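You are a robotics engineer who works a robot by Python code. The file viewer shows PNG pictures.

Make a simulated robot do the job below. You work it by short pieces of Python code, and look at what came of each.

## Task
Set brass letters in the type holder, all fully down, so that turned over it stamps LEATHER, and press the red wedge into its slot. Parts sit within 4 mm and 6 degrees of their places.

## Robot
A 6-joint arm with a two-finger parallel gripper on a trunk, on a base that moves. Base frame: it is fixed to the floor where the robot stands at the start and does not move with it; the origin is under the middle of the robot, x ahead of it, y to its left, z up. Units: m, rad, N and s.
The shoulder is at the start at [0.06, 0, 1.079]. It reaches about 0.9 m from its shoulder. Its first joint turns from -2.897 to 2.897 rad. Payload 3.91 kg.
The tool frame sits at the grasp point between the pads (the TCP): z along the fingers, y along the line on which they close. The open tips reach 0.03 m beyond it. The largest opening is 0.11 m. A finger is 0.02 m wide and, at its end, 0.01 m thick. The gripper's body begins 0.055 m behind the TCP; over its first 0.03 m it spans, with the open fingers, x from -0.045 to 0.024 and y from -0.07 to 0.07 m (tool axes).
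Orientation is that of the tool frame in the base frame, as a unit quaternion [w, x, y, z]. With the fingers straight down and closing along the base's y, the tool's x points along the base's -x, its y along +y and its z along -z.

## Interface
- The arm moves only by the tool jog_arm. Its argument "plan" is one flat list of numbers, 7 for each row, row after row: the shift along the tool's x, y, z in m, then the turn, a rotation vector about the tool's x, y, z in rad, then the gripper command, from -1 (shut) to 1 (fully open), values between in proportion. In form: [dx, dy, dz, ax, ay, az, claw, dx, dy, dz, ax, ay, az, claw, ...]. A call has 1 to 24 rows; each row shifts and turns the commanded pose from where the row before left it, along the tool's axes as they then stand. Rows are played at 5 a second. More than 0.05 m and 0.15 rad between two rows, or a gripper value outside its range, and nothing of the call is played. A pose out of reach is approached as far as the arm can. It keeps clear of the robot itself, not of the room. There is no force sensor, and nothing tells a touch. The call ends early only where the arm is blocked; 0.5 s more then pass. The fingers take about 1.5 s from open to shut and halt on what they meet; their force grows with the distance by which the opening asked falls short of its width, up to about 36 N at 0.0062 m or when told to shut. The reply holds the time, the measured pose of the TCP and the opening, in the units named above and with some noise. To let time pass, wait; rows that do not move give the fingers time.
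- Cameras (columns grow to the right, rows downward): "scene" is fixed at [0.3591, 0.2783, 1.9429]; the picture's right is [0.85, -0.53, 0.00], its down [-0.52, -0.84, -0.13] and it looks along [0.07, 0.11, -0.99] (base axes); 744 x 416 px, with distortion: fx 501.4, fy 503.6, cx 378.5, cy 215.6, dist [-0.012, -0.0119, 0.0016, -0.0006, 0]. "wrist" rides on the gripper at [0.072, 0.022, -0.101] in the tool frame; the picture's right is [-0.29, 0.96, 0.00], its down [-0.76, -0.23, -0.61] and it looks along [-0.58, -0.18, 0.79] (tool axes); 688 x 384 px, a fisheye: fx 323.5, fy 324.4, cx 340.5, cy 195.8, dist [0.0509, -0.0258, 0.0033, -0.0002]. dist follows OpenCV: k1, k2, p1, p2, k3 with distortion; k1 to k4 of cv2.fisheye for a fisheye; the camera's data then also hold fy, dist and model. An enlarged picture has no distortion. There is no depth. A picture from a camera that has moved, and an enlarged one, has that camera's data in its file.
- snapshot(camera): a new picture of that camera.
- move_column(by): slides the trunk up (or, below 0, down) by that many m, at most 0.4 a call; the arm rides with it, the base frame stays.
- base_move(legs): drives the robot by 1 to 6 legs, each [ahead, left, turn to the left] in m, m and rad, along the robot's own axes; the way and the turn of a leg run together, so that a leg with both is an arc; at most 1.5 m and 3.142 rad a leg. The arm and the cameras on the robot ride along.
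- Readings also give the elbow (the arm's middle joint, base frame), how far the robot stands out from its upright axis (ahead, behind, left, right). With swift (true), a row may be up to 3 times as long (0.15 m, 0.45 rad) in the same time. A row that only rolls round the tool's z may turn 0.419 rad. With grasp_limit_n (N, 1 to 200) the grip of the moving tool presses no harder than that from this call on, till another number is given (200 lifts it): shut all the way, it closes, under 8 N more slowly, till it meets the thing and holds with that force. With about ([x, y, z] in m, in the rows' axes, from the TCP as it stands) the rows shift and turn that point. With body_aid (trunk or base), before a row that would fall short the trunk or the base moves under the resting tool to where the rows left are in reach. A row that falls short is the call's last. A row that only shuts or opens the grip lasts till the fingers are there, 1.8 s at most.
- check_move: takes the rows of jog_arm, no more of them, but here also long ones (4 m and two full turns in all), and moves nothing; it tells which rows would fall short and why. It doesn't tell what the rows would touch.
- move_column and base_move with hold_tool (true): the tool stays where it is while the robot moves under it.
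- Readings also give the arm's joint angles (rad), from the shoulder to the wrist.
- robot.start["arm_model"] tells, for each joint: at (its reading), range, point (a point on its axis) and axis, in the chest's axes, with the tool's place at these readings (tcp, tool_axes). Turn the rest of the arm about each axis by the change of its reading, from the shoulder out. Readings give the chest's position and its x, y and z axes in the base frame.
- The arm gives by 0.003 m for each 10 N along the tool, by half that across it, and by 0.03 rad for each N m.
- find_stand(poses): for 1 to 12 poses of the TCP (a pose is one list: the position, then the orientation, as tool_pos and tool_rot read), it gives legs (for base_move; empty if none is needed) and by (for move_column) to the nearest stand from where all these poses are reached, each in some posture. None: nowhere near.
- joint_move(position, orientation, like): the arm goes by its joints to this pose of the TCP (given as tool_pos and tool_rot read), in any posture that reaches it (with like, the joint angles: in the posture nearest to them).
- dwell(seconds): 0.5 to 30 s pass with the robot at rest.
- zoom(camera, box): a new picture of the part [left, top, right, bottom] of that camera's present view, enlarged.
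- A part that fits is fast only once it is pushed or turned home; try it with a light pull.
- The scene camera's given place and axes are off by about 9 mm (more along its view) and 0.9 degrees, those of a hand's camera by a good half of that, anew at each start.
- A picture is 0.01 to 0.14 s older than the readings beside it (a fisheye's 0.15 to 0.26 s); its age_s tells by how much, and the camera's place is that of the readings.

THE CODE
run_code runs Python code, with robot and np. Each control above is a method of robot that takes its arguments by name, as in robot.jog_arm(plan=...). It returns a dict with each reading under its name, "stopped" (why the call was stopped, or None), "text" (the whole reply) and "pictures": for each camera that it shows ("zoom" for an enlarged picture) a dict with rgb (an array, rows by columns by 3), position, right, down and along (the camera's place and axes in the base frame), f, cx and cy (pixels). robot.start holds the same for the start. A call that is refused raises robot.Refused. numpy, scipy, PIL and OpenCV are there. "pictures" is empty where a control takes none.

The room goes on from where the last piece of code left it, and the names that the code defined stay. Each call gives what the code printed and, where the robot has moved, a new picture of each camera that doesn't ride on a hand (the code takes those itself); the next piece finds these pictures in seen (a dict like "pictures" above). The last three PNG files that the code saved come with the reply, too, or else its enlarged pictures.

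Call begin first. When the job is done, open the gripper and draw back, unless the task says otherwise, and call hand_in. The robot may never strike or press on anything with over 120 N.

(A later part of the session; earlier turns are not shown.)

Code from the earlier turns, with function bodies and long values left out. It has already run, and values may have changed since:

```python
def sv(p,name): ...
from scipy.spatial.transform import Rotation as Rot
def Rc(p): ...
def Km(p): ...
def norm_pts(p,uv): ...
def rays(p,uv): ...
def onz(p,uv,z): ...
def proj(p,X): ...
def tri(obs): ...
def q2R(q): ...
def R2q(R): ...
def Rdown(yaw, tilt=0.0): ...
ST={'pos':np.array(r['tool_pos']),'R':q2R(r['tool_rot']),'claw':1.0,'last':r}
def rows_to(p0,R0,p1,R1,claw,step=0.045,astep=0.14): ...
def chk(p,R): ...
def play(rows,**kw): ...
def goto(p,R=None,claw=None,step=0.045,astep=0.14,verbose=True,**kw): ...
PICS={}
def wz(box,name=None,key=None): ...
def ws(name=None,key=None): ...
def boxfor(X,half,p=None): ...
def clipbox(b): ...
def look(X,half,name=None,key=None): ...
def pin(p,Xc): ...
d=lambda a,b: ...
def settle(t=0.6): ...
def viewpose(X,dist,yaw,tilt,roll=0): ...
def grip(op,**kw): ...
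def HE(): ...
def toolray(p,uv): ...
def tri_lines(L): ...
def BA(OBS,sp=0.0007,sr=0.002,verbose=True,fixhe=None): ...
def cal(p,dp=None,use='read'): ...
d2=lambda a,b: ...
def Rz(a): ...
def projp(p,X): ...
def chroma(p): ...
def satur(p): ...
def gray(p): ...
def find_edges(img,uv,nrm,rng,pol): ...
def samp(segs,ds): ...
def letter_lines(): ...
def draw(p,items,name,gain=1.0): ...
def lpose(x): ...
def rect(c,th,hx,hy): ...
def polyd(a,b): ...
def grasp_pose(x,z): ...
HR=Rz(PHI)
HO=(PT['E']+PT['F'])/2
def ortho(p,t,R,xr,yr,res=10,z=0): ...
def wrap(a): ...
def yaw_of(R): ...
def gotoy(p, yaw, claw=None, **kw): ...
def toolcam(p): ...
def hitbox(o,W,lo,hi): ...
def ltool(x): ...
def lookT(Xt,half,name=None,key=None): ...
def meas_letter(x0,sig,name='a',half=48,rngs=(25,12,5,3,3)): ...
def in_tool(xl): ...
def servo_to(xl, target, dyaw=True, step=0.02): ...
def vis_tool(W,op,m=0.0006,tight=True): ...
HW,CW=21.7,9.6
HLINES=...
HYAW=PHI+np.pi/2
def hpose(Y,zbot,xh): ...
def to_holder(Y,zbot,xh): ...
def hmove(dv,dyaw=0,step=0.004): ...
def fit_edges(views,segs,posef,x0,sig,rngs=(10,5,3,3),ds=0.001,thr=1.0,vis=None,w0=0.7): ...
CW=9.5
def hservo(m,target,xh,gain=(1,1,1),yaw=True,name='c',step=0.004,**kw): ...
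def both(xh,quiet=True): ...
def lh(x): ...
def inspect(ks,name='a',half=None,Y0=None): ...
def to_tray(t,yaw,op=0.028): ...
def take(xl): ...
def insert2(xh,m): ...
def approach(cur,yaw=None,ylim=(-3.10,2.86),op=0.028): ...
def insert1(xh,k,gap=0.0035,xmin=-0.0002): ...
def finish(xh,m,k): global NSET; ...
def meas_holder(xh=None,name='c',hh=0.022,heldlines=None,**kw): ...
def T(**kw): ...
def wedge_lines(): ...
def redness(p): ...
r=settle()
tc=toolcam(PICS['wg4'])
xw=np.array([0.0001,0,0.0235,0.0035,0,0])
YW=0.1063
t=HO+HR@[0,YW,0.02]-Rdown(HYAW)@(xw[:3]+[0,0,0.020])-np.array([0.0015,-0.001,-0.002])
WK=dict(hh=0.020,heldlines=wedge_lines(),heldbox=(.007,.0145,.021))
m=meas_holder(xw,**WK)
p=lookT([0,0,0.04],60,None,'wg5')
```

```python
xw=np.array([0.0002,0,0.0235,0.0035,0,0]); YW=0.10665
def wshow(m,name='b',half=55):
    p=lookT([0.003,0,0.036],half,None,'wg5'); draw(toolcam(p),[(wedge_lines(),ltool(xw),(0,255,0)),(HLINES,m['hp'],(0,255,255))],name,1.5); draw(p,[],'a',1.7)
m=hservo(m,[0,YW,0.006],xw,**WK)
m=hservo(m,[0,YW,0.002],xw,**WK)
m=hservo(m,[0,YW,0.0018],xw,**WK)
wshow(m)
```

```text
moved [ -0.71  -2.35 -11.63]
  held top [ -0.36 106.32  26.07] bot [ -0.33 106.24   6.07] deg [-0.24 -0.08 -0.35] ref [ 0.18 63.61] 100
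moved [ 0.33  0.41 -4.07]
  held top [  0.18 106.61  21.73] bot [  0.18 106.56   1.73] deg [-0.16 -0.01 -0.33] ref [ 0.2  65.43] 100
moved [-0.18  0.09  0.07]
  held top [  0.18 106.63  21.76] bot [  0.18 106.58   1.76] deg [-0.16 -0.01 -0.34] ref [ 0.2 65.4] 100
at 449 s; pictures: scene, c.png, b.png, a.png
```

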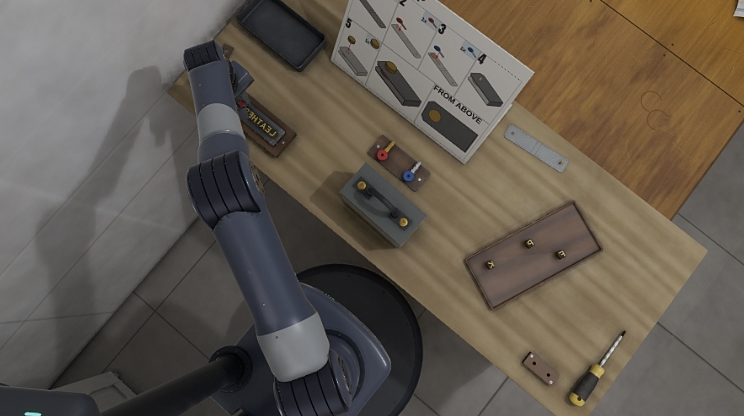

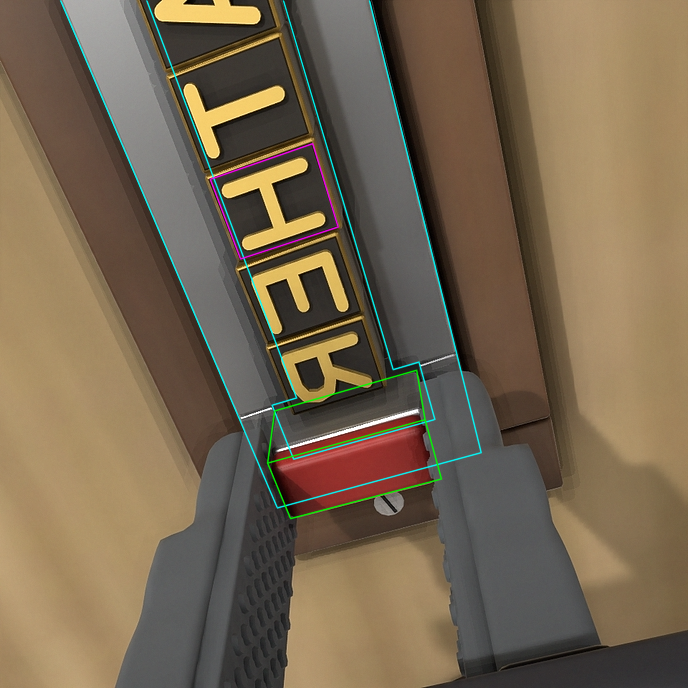

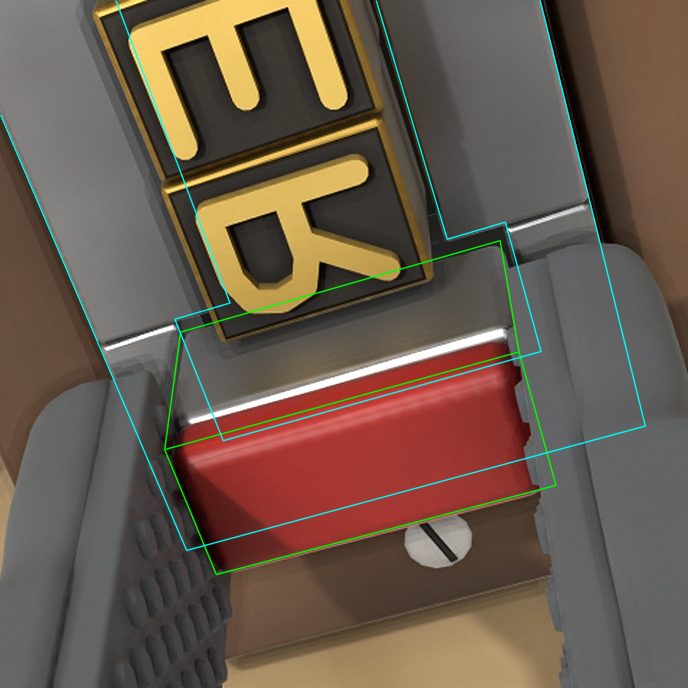

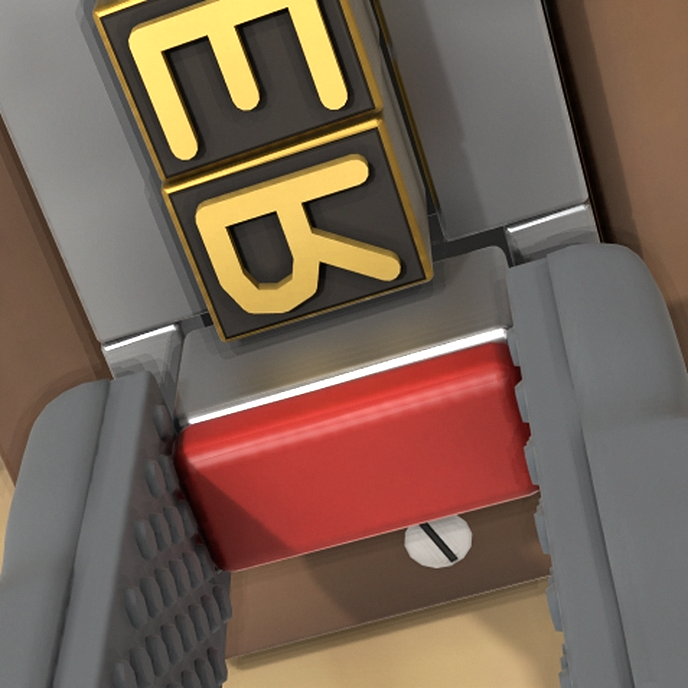

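```python
hmove([0,-0.0003,-0.0034],step=0.001); m=meas_holder(xw,**WK); wshow(m)
```

```text
held top [ -0.71 106.38  18.84] bot [ -0.71 106.32  -1.16] deg [-0.17 -0.01 -0.34] ref [ 0.24 63.33] 100
at 451 s; pictures: scene, c.png, b.png, a.png
```

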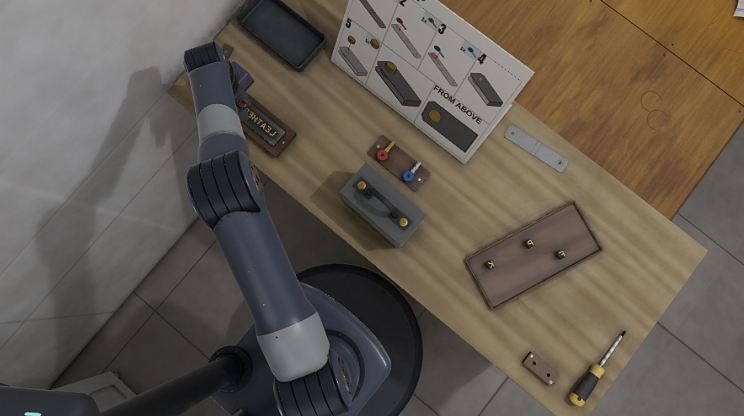

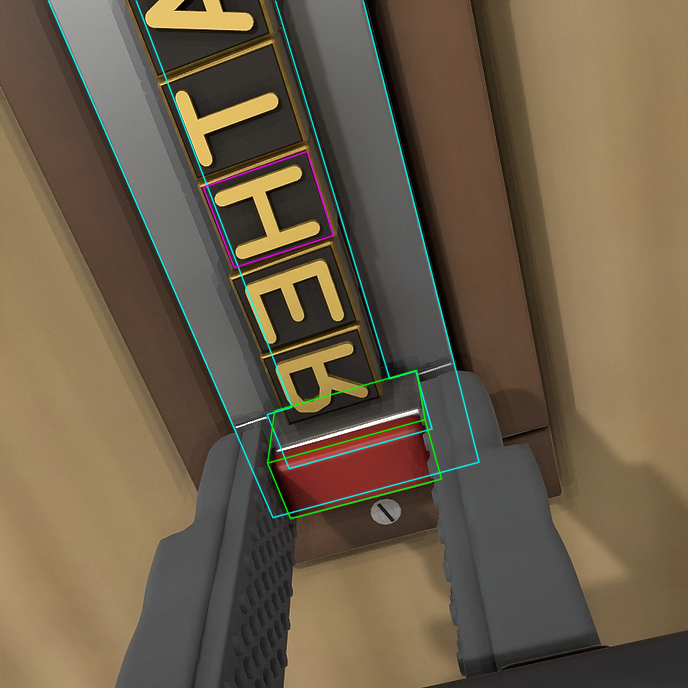

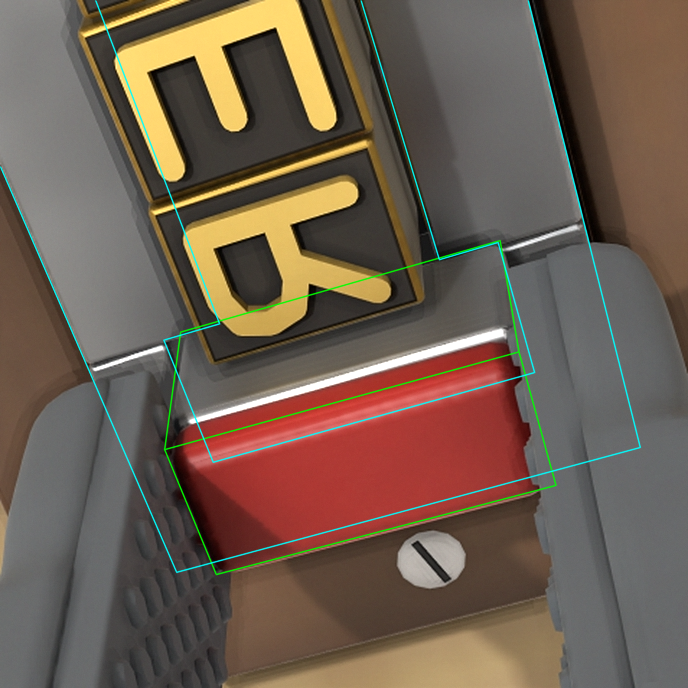

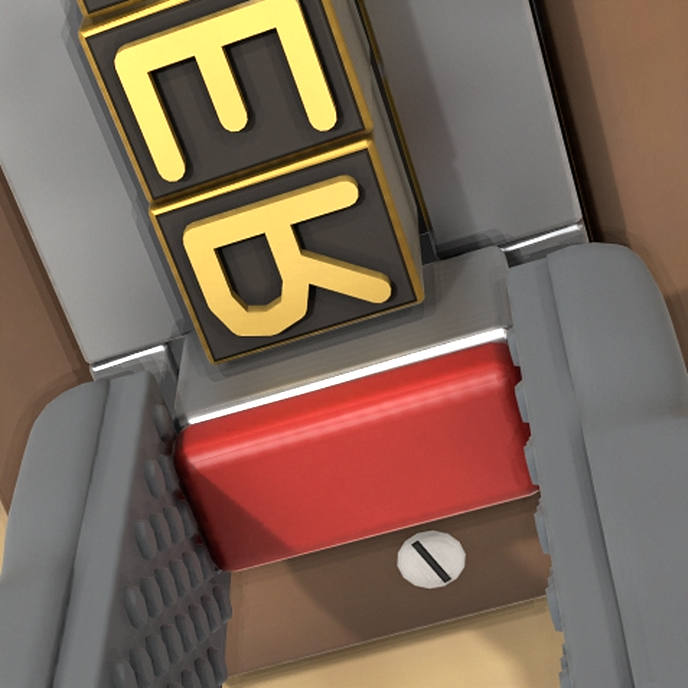

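```python
hmove([0.0007,0,0]); m=meas_holder(xw,**WK)
hmove([0,0,-0.0015],step=0.001); m=meas_holder(xw,**WK); wshow(m)
```

```text
held top [  0.29 106.05  18.92] bot [  0.29 105.99  -1.08] deg [-0.17 -0.01 -0.34] ref [ 0.21 62.97] 100
  held top [  0.01 106.32  17.88] bot [  0.01 106.27  -2.12] deg [-0.16 -0.01 -0.34] ref [ 0.22 62.95] 100
at 453 s; pictures: scene, c.png, b.png, a.png
```

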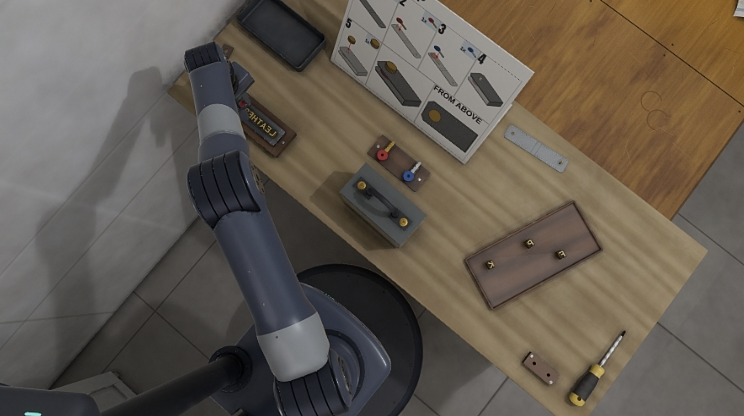

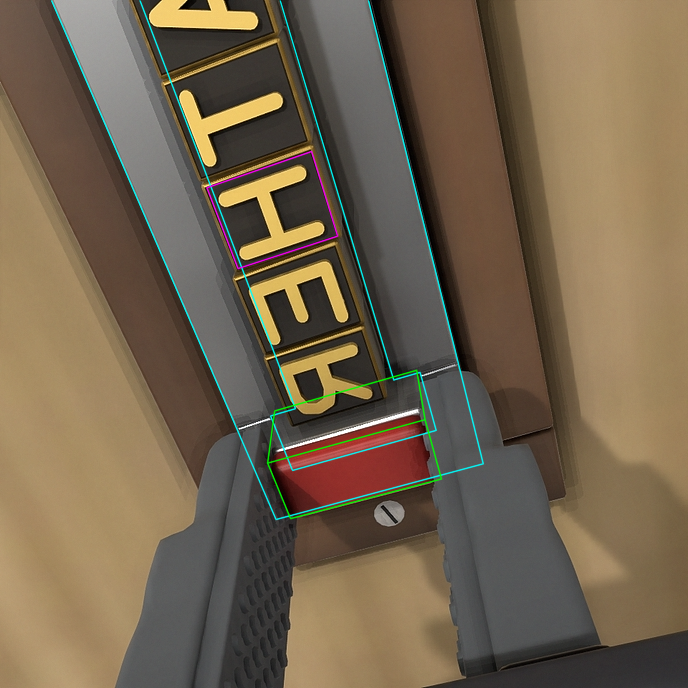

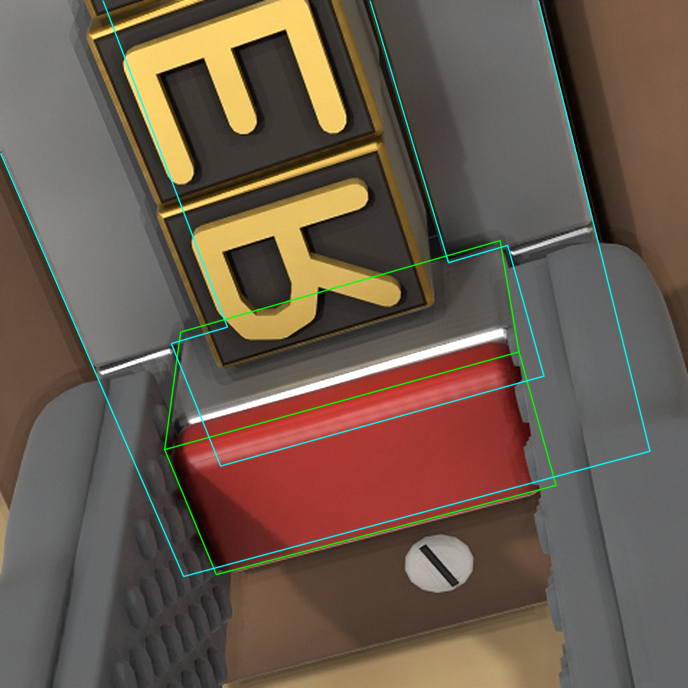

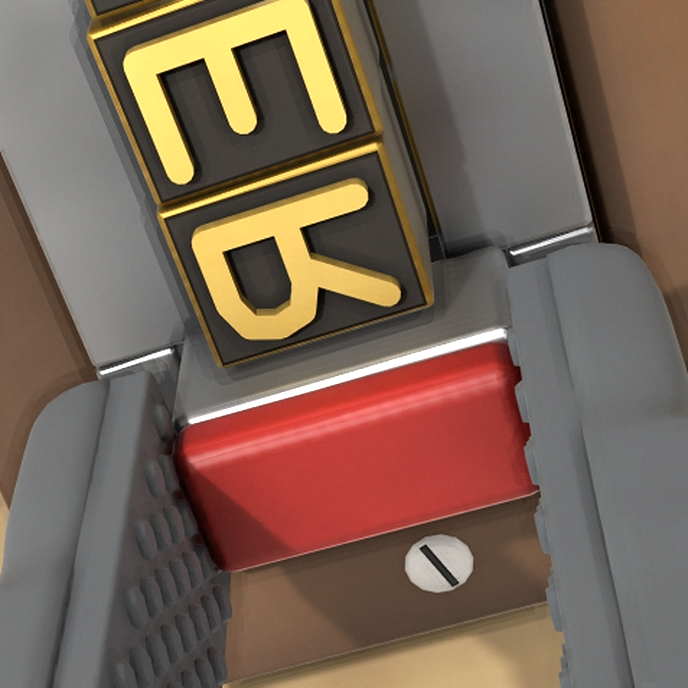

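```python
hmove([0,0,-0.002],step=0.001); m=meas_holder(xw,**WK); wshow(m); print(ST['pos'],ST['last']['tool_pos'],ST['last']['joint angles'])
```

```text
held top [  0.05 106.67  16.18] bot [  0.1  106.69  -3.82] deg [ 0.06 -0.13 -0.28] ref [ 0.2  63.36] 100
[0.3026 0.8044 0.8537] [0.3032, 0.8042, 0.8523] [-1.04, 1.237, 0.0, 0.768, 0.003, 1.133, -0.527]
at 454 s; pictures: scene, c.png, b.png, a.png
```

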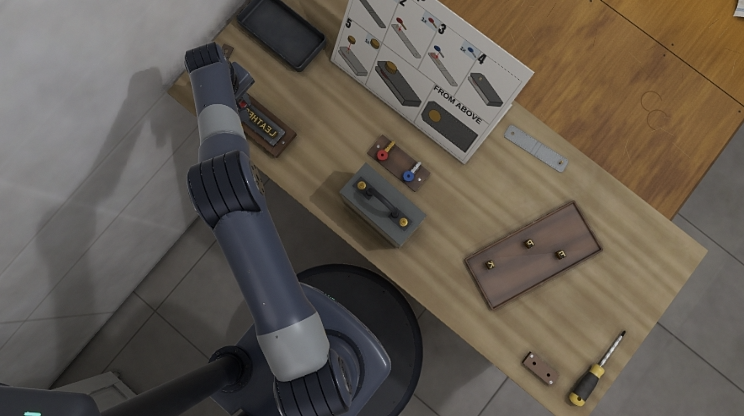

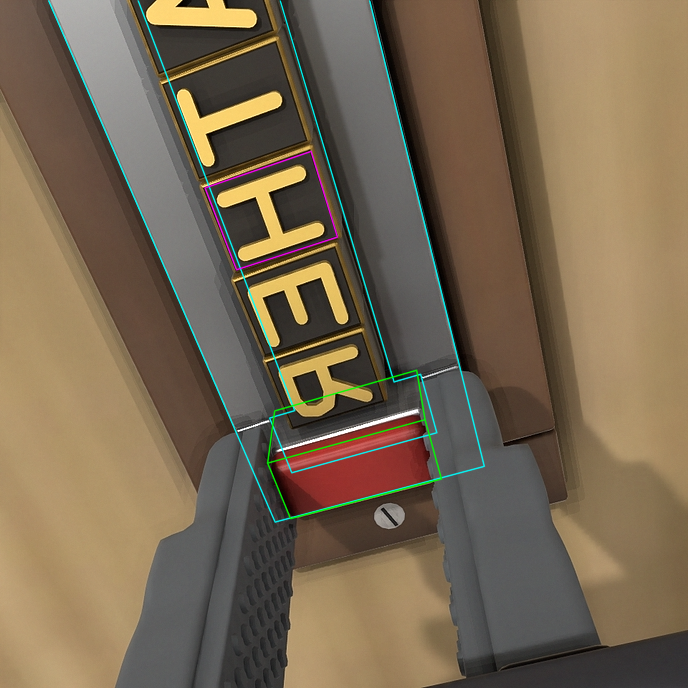

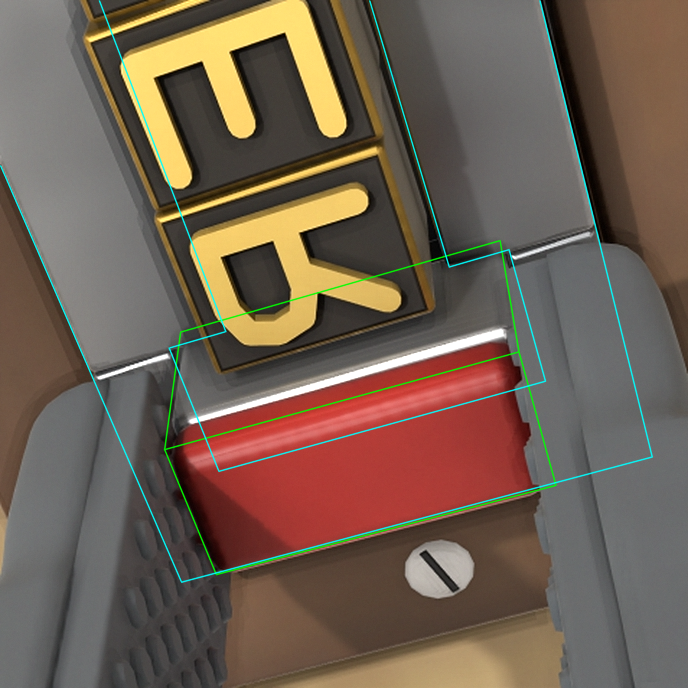

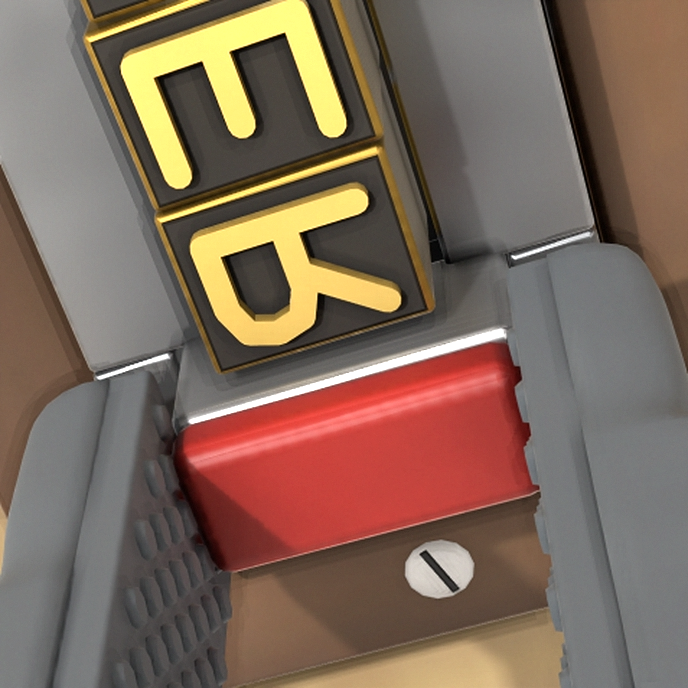

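```python
for i in range(4):
    z0=m['bot'][2]
    hmove([0,0,-0.002],step=0.001); m=meas_holder(xw,**WK); print(ST['pos'][2],'cmd depth',round((ST['pos'][2]-0.8606)*1000+1.76,1))
    if z0-m['bot'][2]<0.0006: break
wshow(m)
```

```text
held top [  0.65 107.15  14.79] bot [  0.67 107.2   -5.21] deg [ 0.14 -0.07 -0.27] ref [ 0.22 63.72] 100
0.8516725128823096 cmd depth -7.2
  held top [  0.78 107.29  11.73] bot [  0.83 107.37  -8.27] deg [ 0.23 -0.14 -0.22] ref [ 0.24 65.82] 100
0.8496725128823096 cmd depth -9.2
  held top [  0.47 107.27   9.8 ] bot [  0.49 107.33 -10.2 ] deg [ 0.17 -0.06 -0.24] ref [ 0.24 63.5 ] 100
0.8476725128823096 cmd depth -11.2
  held top [  0.31 107.75   8.52] bot [  0.36 107.77 -11.48] deg [ 0.08 -0.13 -0.24] ref [ 0.27 63.49] 100
0.8456725128823096 cmd depth -13.2
at 460 s; pictures: scene, c.png, b.png, a.png
```

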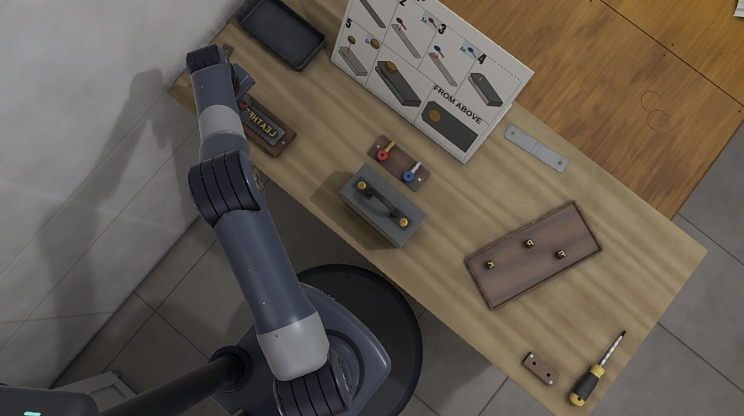

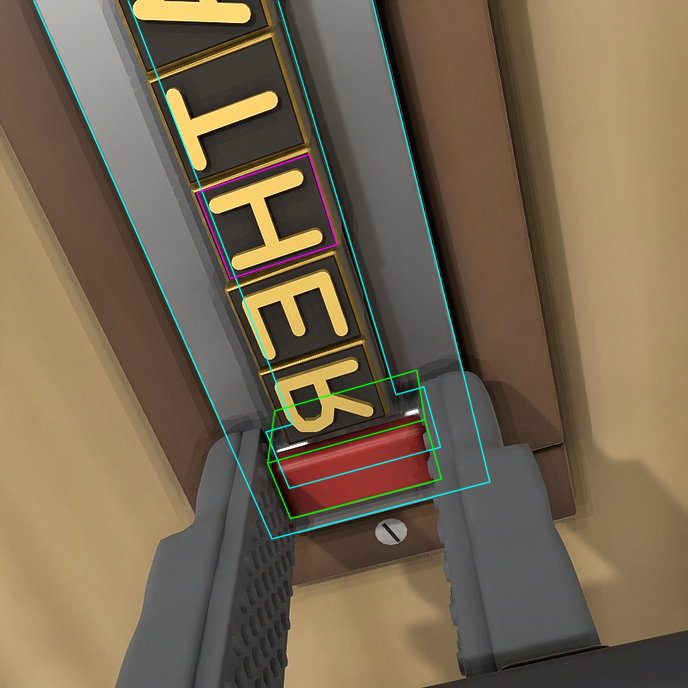

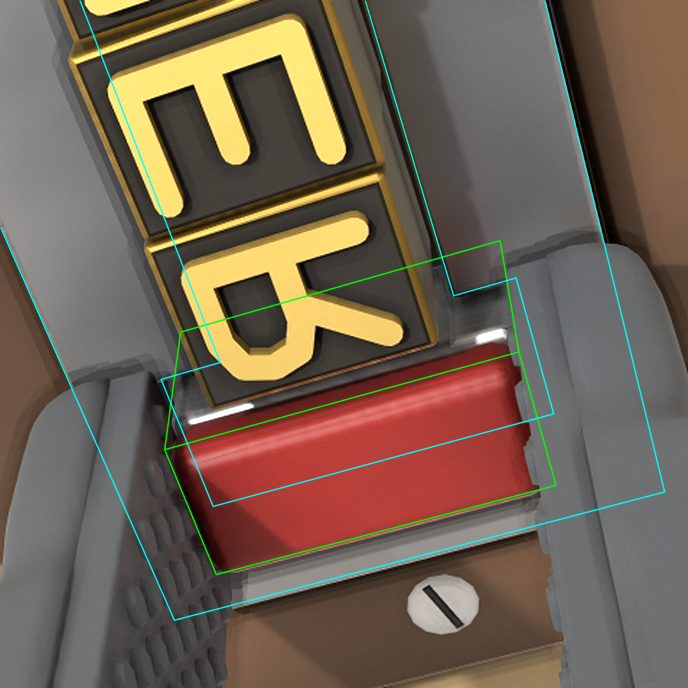

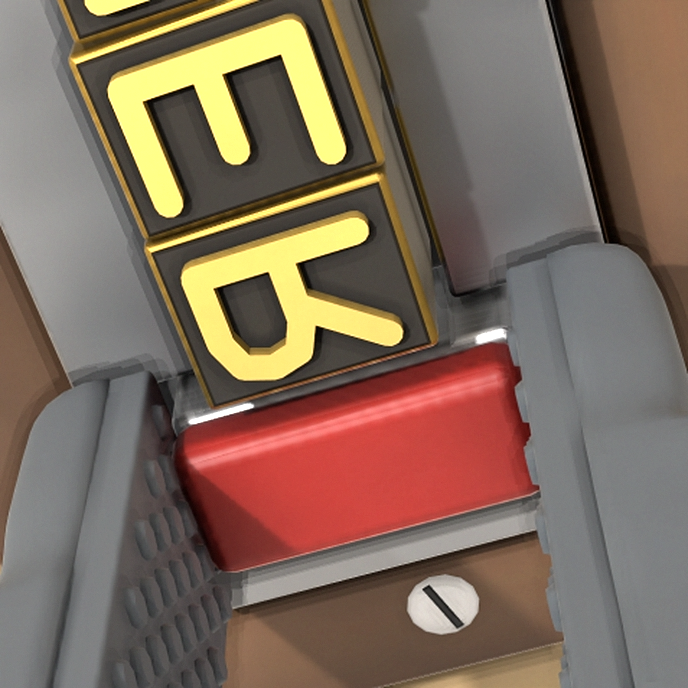

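```python
for i in range(2):
    z0=m['bot'][2]
    hmove([0,0,-0.0012],step=0.001); m=meas_holder(xw,**WK); print(ST['pos'][2],'cmd depth',round((ST['pos'][2]-0.8606)*1000+1.76,1),'tcp',m['t'])
wshow(m)
```

```text
held top [  0.31 107.75   8.56] bot [  0.36 107.81 -11.44] deg [ 0.2  -0.16 -0.22] ref [ 0.26 63.43] 100
0.8444725128823096 cmd depth -14.4 tcp [0.0003 0.1079 0.0321]
  held top [  0.3  107.76   8.57] bot [  0.36 107.82 -11.43] deg [ 0.2  -0.16 -0.23] ref [ 0.26 63.41] 100
0.8432725128823096 cmd depth -15.6 tcp [0.0003 0.1079 0.0321]
at 462 s; pictures: scene, c.png, b.png, a.png
```

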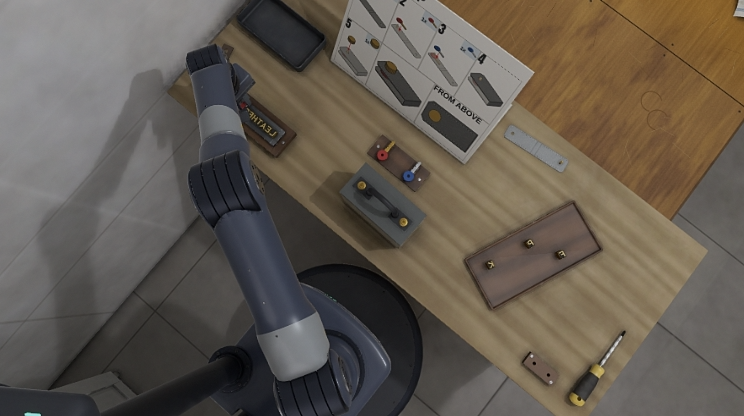

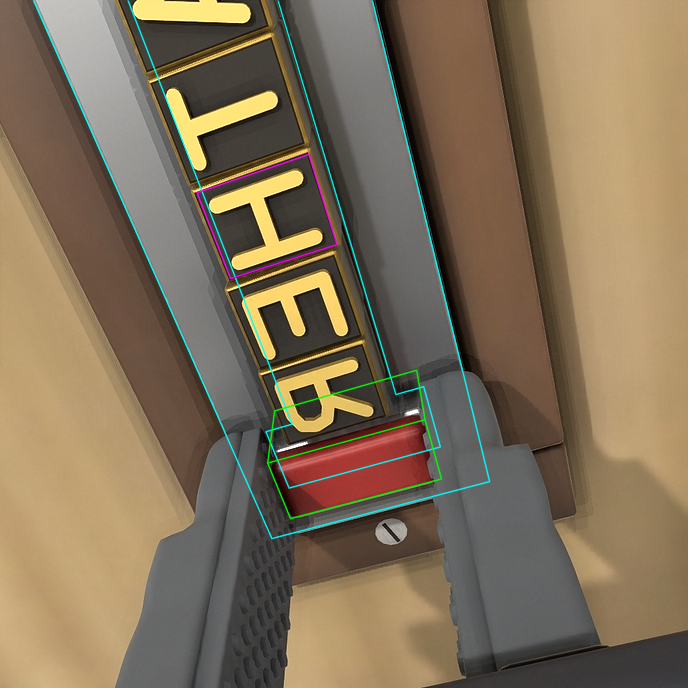

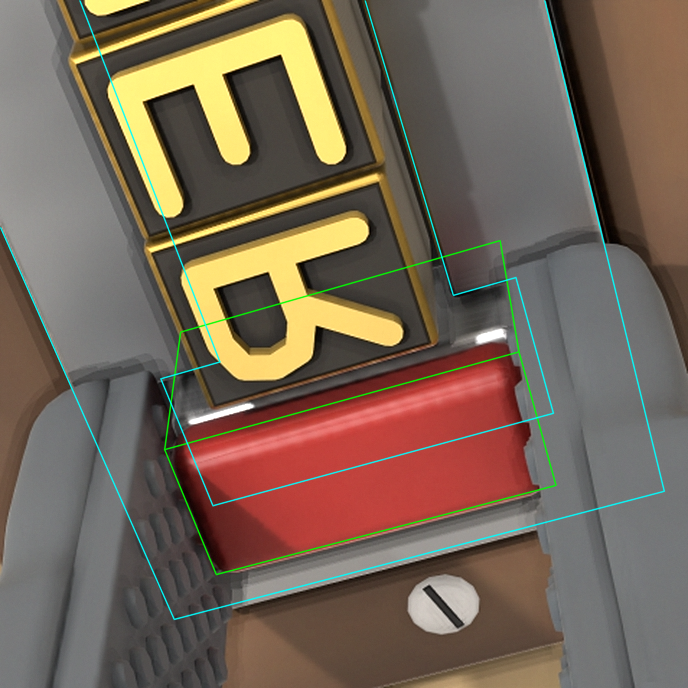

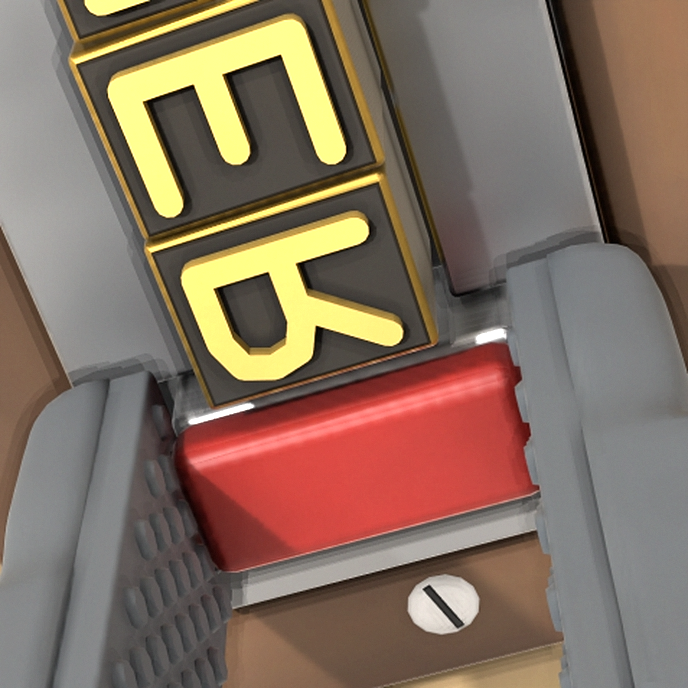

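```python
hmove([0,0,0.003],step=0.001); m=meas_holder(xw,**WK)
grip(0.042); settle()
hmove([0,0,0.03],step=0.01)
grip(0.11); settle()
def sideview(tag):
    gotoy(HO+HR@[0,0.095,0.075],HYAW,verbose=False)
    p,R=viewpose(HO+HR@[0,0.10,0.004],0.20,HYAW-np.pi/2,-0.45)
    gotoy(p+[0,0,0.01],HYAW-np.pi/2,verbose=False); goto(p,R,verbose=False); settle()
    look(HO+HR@[0,0.10,0.004],45,None,tag); draw(PICS[tag],[],'a',1.7)
    look(HO+HR@[0,0.06,0.004],125,None,tag+'w'); draw(PICS[tag+'w'],[],'b',1.7)
    print(p,p+R@[0,.065,.03],p+R@[0,-.065,.03])
    goto(p+[0,0,0.01],Rdown(HYAW-np.pi/2),verbose=False)
sideview('sv1')
```

```text
held top [  0.29 107.75   8.56] bot [  0.35 107.82 -11.44] deg [ 0.2  -0.16 -0.23] ref [ 0.26 63.42] 100
[0.2742 0.7873 0.8943] [0.2657 0.853  0.8673] [0.3075 0.7299 0.8673]
at 475 s; pictures: scene, c.png, a.png, b.png
```

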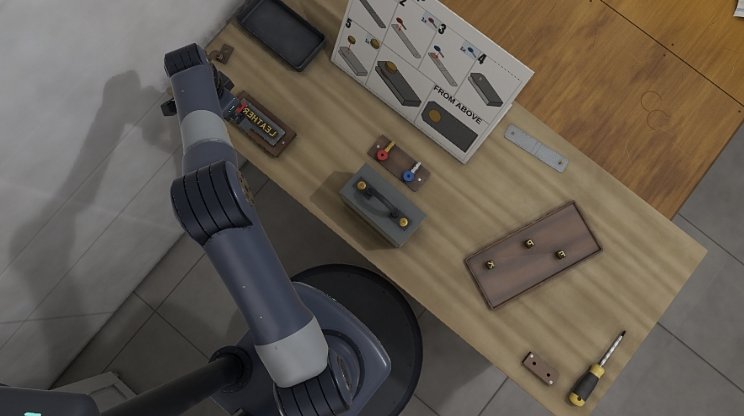

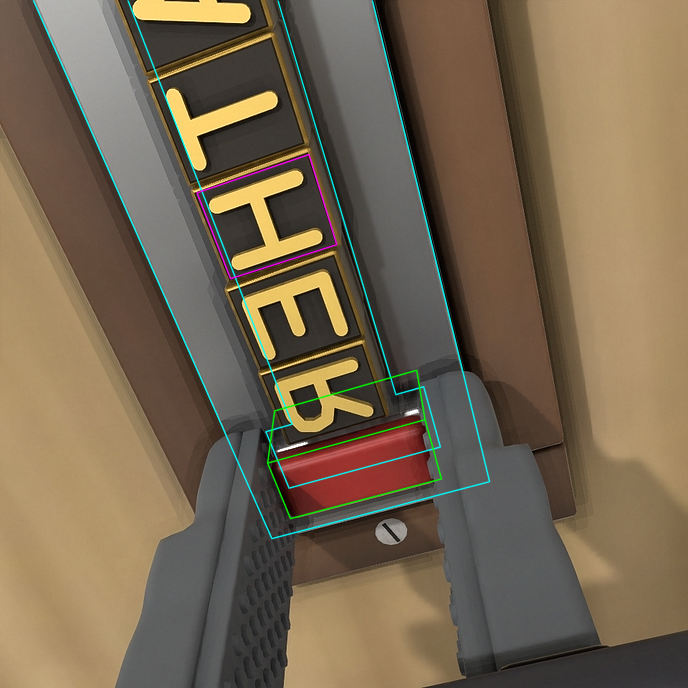

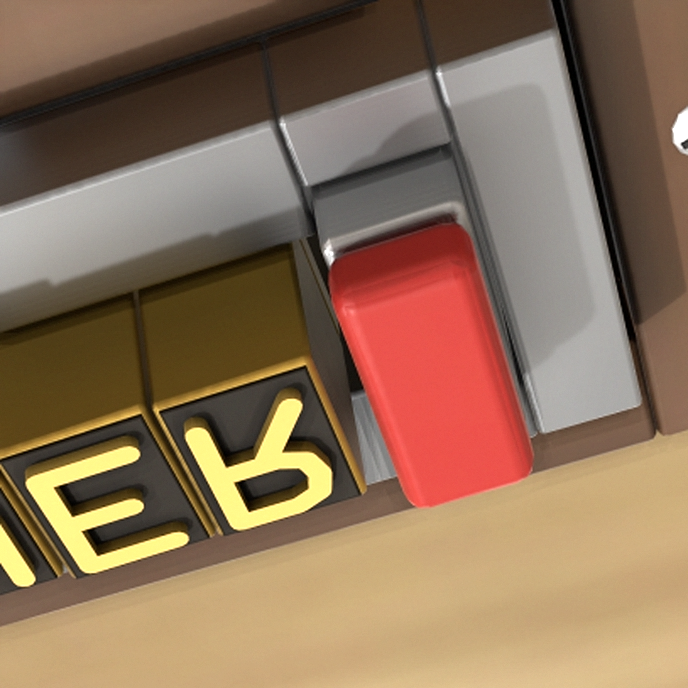

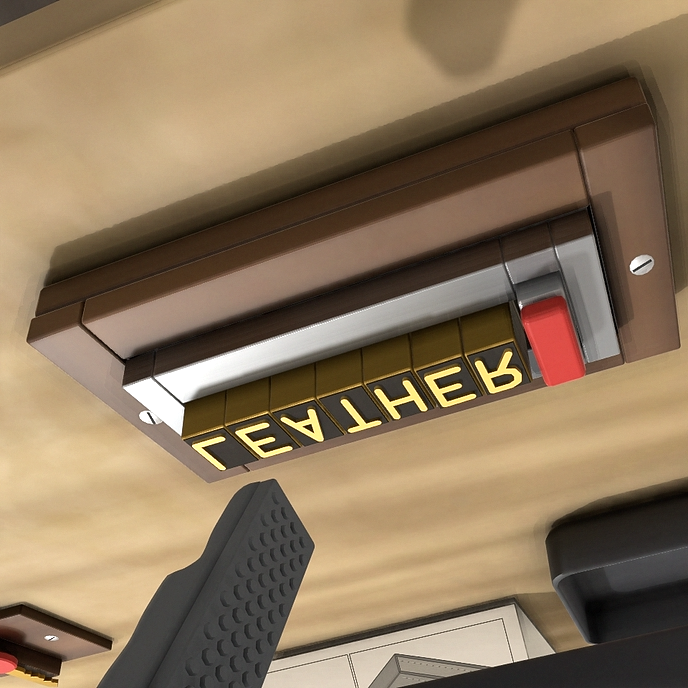

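```python
def sidefit(tag):
    p=cal(PICS[tag+'w']); c=np.array(PICS[tag]['read'][0])
    segs=[((-HW,-8,0),(-HW,120,0),(-1,0,0),-1),((-20,122.3,0),(20,122.3,0),(0,1,0),-1),((HW,113,0),(HW,121,0),(1,0,0),-1),((-20,-10,0),(-2,-10,0),(0,-1,0),-1),((-CW,2,0),(-CW,98,0),(1,0,0),-1)]
    f=lambda x:(HO+x[:3],Rot.from_rotvec(x[3:]).as_matrix()@HR)
    x,info=fit_edges([(p,gray(p))],segs,f,np.zeros(6),np.array([.002,.002,.002,.003,.003,.005]),rngs=(12,6,3,3)); print(x*1000,info)
    t,R=f(x); out=[]
    for k in(tag,tag+'w'):
        q=cal(PICS[k]); q['position']=R.T@(q['position']-t); q['right'],q['down'],q['along']=(R.T@Rc(q)).T; out.append(q)
    return out
def onx(p,uv,X):
    dd=rays(p,uv); o=np.array(p['position']); return o+dd*((X-o[0])/dd[:,0:1])
q1,q1w=sidefit('sv1')
print('R plate near',onx(q1,[(160,411),(305,367)],-0.0084+0.0007)*1000,'far',onx(q1,[(221,534),(360,495)],0.0084+0.0007)*1000)
print('cap near',onx(q1,[(355,308),(458,277)],-0.012)*1000,'far',onx(q1,[(425,505),(520,478)],0.0128)*1000)
print('steel top',onx(q1,[(335,245),(450,211)],-0.014)*1000,'slot edge',onx(q1,[(310,185),(447,146)],-0.0146)*1000)
draw(q1w,[(HLINES,(np.zeros(3),np.eye(3)),(0,255,255))],'b',1.5)
```

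```text
[-1.1045 -0.0851  0.3596 -1.5888  2.2476  0.7975] {'n': 288, 'inl': 287, 'med': 0.26, 'per': {0: (0.2, 128), 1: (-0.1, 40), 2: (-1.0, 7), 3: (-0.3, 17), 4: (0.5, 96)}}
R plate near [[-7.7    84.0072 12.3012]
 [-7.7    96.5193 12.2805]] far [[ 9.1    83.8531 12.1478]
 [ 9.1    96.7115 12.2942]]
cap near [[-12.     101.9603  11.9793]
 [-12.     110.4071  12.0289]] far [[ 12.8    101.7502  12.2775]
 [ 12.8    110.4299  12.3145]]
steel top [[-14.     101.5565   6.8662]
 [-14.     111.0084   7.0541]] slot edge [[-14.6    100.5113   0.2974]
 [-14.6    111.9027   0.7705]]
at 475 s; pictures: b.png
```

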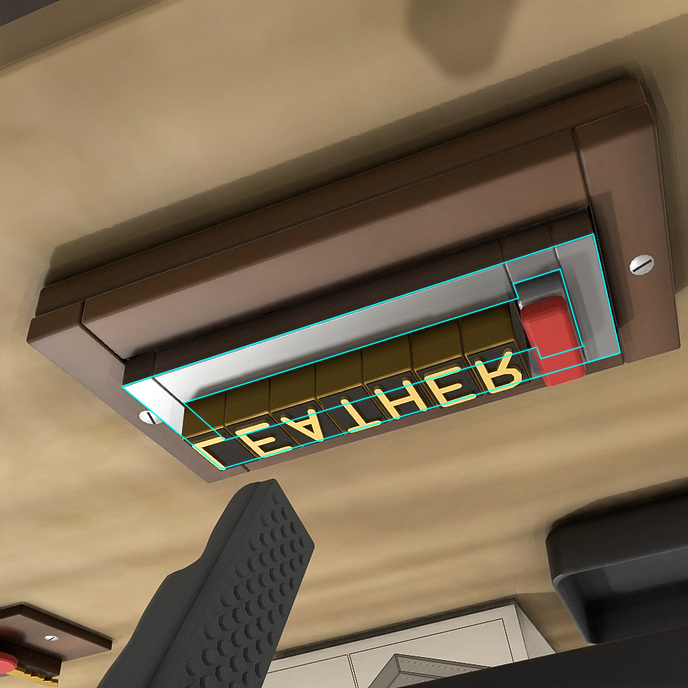

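```python
gotoy(HO+HR@[0,0.10,0.09],HYAW,verbose=False)
grip(0.0,grasp_limit_n=15)
gotoy(HO+HR@[0,0.111,0.056]-np.array([0.0015,-0.001,-0.002]),HYAW,step=0.015); settle()
m=meas_holder(None)
hmove(np.array([0,0.1115,0.046])-m['t'],step=0.004); m=meas_holder(None)
hmove((np.array([0,0.1115,0.044])-m['t']),step=0.002); m=meas_holder(None)
p=lookT([0.003,0,0.036],55,None,'pr0'); draw(p,[],'a',1.7)
Zref=(ST['pos'][2],m['t'][2])
```

```text
at [0.3021, 0.8102, 0.8656] err [ 1.8 -0.5 -3.1] [-2.  1. -4.] open 0.0 q7 -0.52
  tcp in holder [ -0.01 113.22  53.42] ref [ 0.16 63.64] 100
  tcp in holder [  0.28 111.25  46.74] ref [ 0.17 63.82] 100
  tcp in holder [  0.11 111.41  44.52] ref [ 0.19 63.8 ] 100
at 488 s; pictures: scene, c.png, a.png
```

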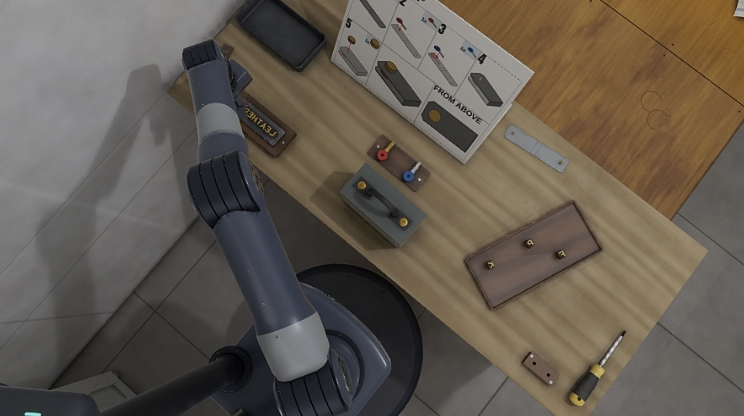

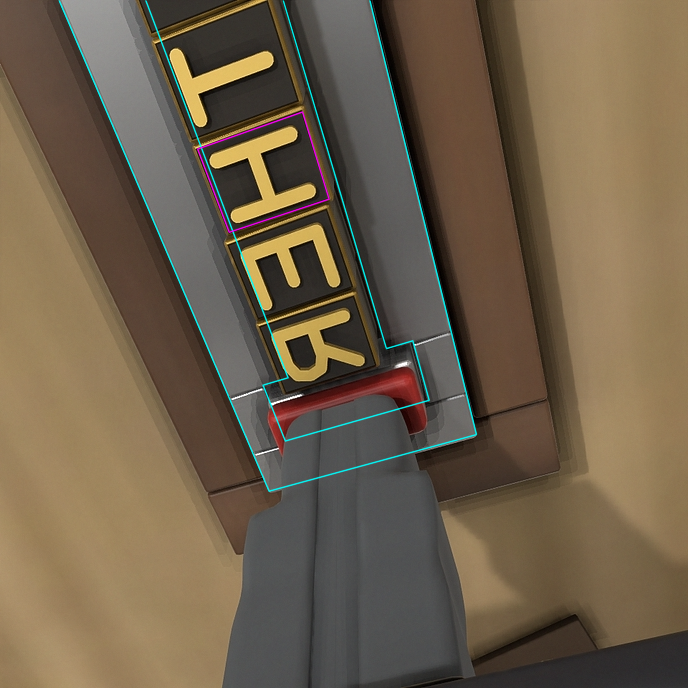

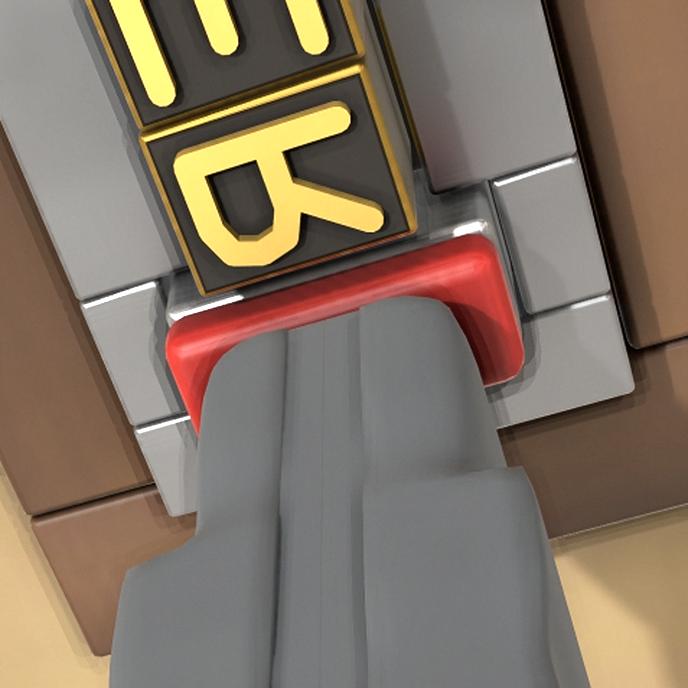

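```python
for i in range(7):
    hmove([0,0,-0.002],step=0.001); m=meas_holder(None)
    zc=Zref[1]+ST['pos'][2]-Zref[0]; over=m['t'][2]-zc
    print('   cmd',round(zc*1000,1),'over mm',round(over*1000,1),'~N',round(over/0.0003))
    if over>0.0085: break
p=lookT([0.003,0,0.036],55,None,'pr1'); draw(p,[],'a',1.7)
```

```text
tcp in holder [ -0.29 111.54  42.39] ref [ 0.21 63.76] 100
   cmd 42.5 over mm -0.1 ~N 0
  tcp in holder [ -0.24 111.44  41.16] ref [ 0.21 63.81] 100
   cmd 40.5 over mm 0.6 ~N 2
  tcp in holder [ -0.08 111.54  41.15] ref [ 0.23 63.82] 100
   cmd 38.5 over mm 2.6 ~N 9
  tcp in holder [ -0.21 111.5   41.14] ref [ 0.22 63.82] 100
   cmd 36.5 over mm 4.6 ~N 15
  tcp in holder [ -0.26 111.6   41.13] ref [ 0.23 63.78] 100
   cmd 34.5 over mm 6.6 ~N 22
  tcp in holder [ -0.24 111.59  41.08] ref [ 0.22 63.83] 100
   cmd 32.5 over mm 8.6 ~N 29
at 496 s; pictures: scene, c.png, a.png
```

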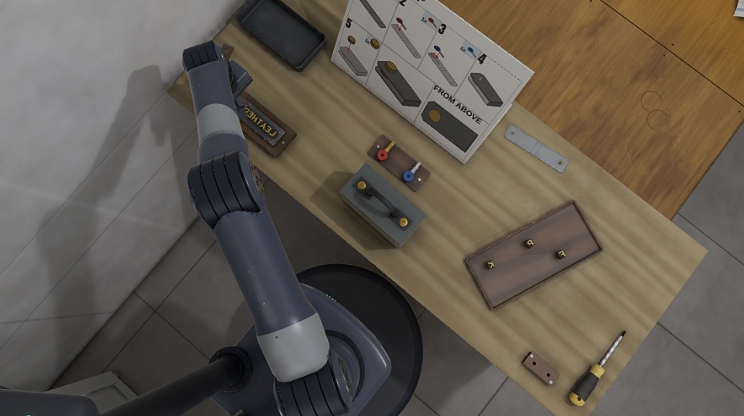

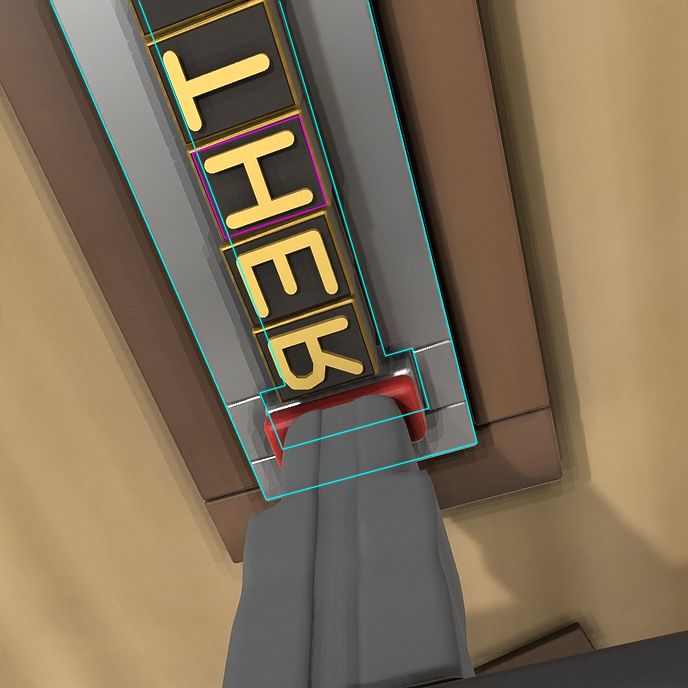

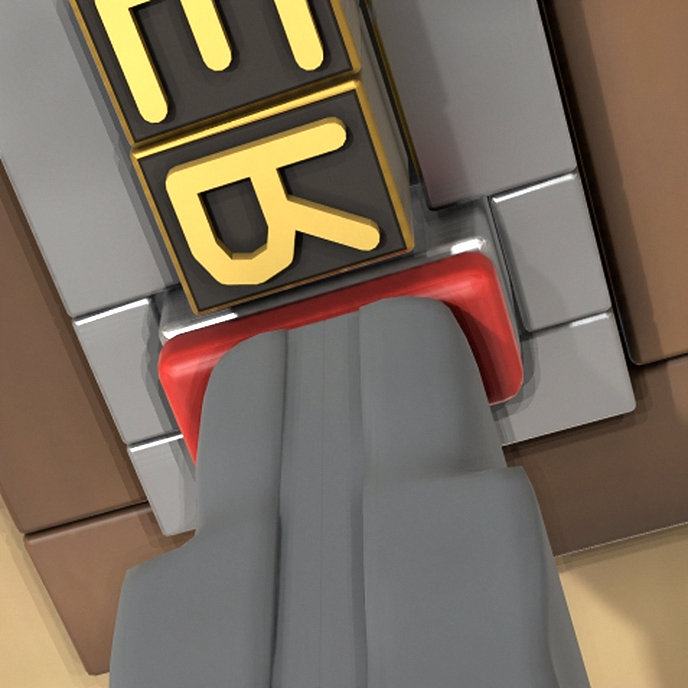

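```python
hmove([0,0,0.025],step=0.005)
grip(0.042); settle(); m=meas_holder(None)
hmove(np.array([0,0.1075,0.045])-m['t'],step=0.005); m=meas_holder(None)
hmove(np.array([0,0.1075,0.0335])-m['t'],step=0.004); m=meas_holder(None)
p=lookT([0.003,0,0.03],55,None,'pl0'); draw(p,[],'a',1.7)
r=grip(0.0,grasp_limit_n=3); r=settle(1.5); print(r['opening']); m=meas_holder(None)
p=lookT([0.003,0,0.03],55,None,'pl1'); draw(p,[],'b',1.7)
```

```text
tcp in holder [ -0.43 112.53  56.73] ref [ 0.19 63.27] 100
  tcp in holder [  0.56 106.79  45.47] ref [ 0.19 63.48] 100
  tcp in holder [ -0.03 107.15  33.75] ref [ 0.25 63.52] 100
0.0279
  tcp in holder [  0.24 107.61  33.11] ref [ 0.26 63.55] 100
at 506 s; pictures: scene, a.png, c.png, b.png
```

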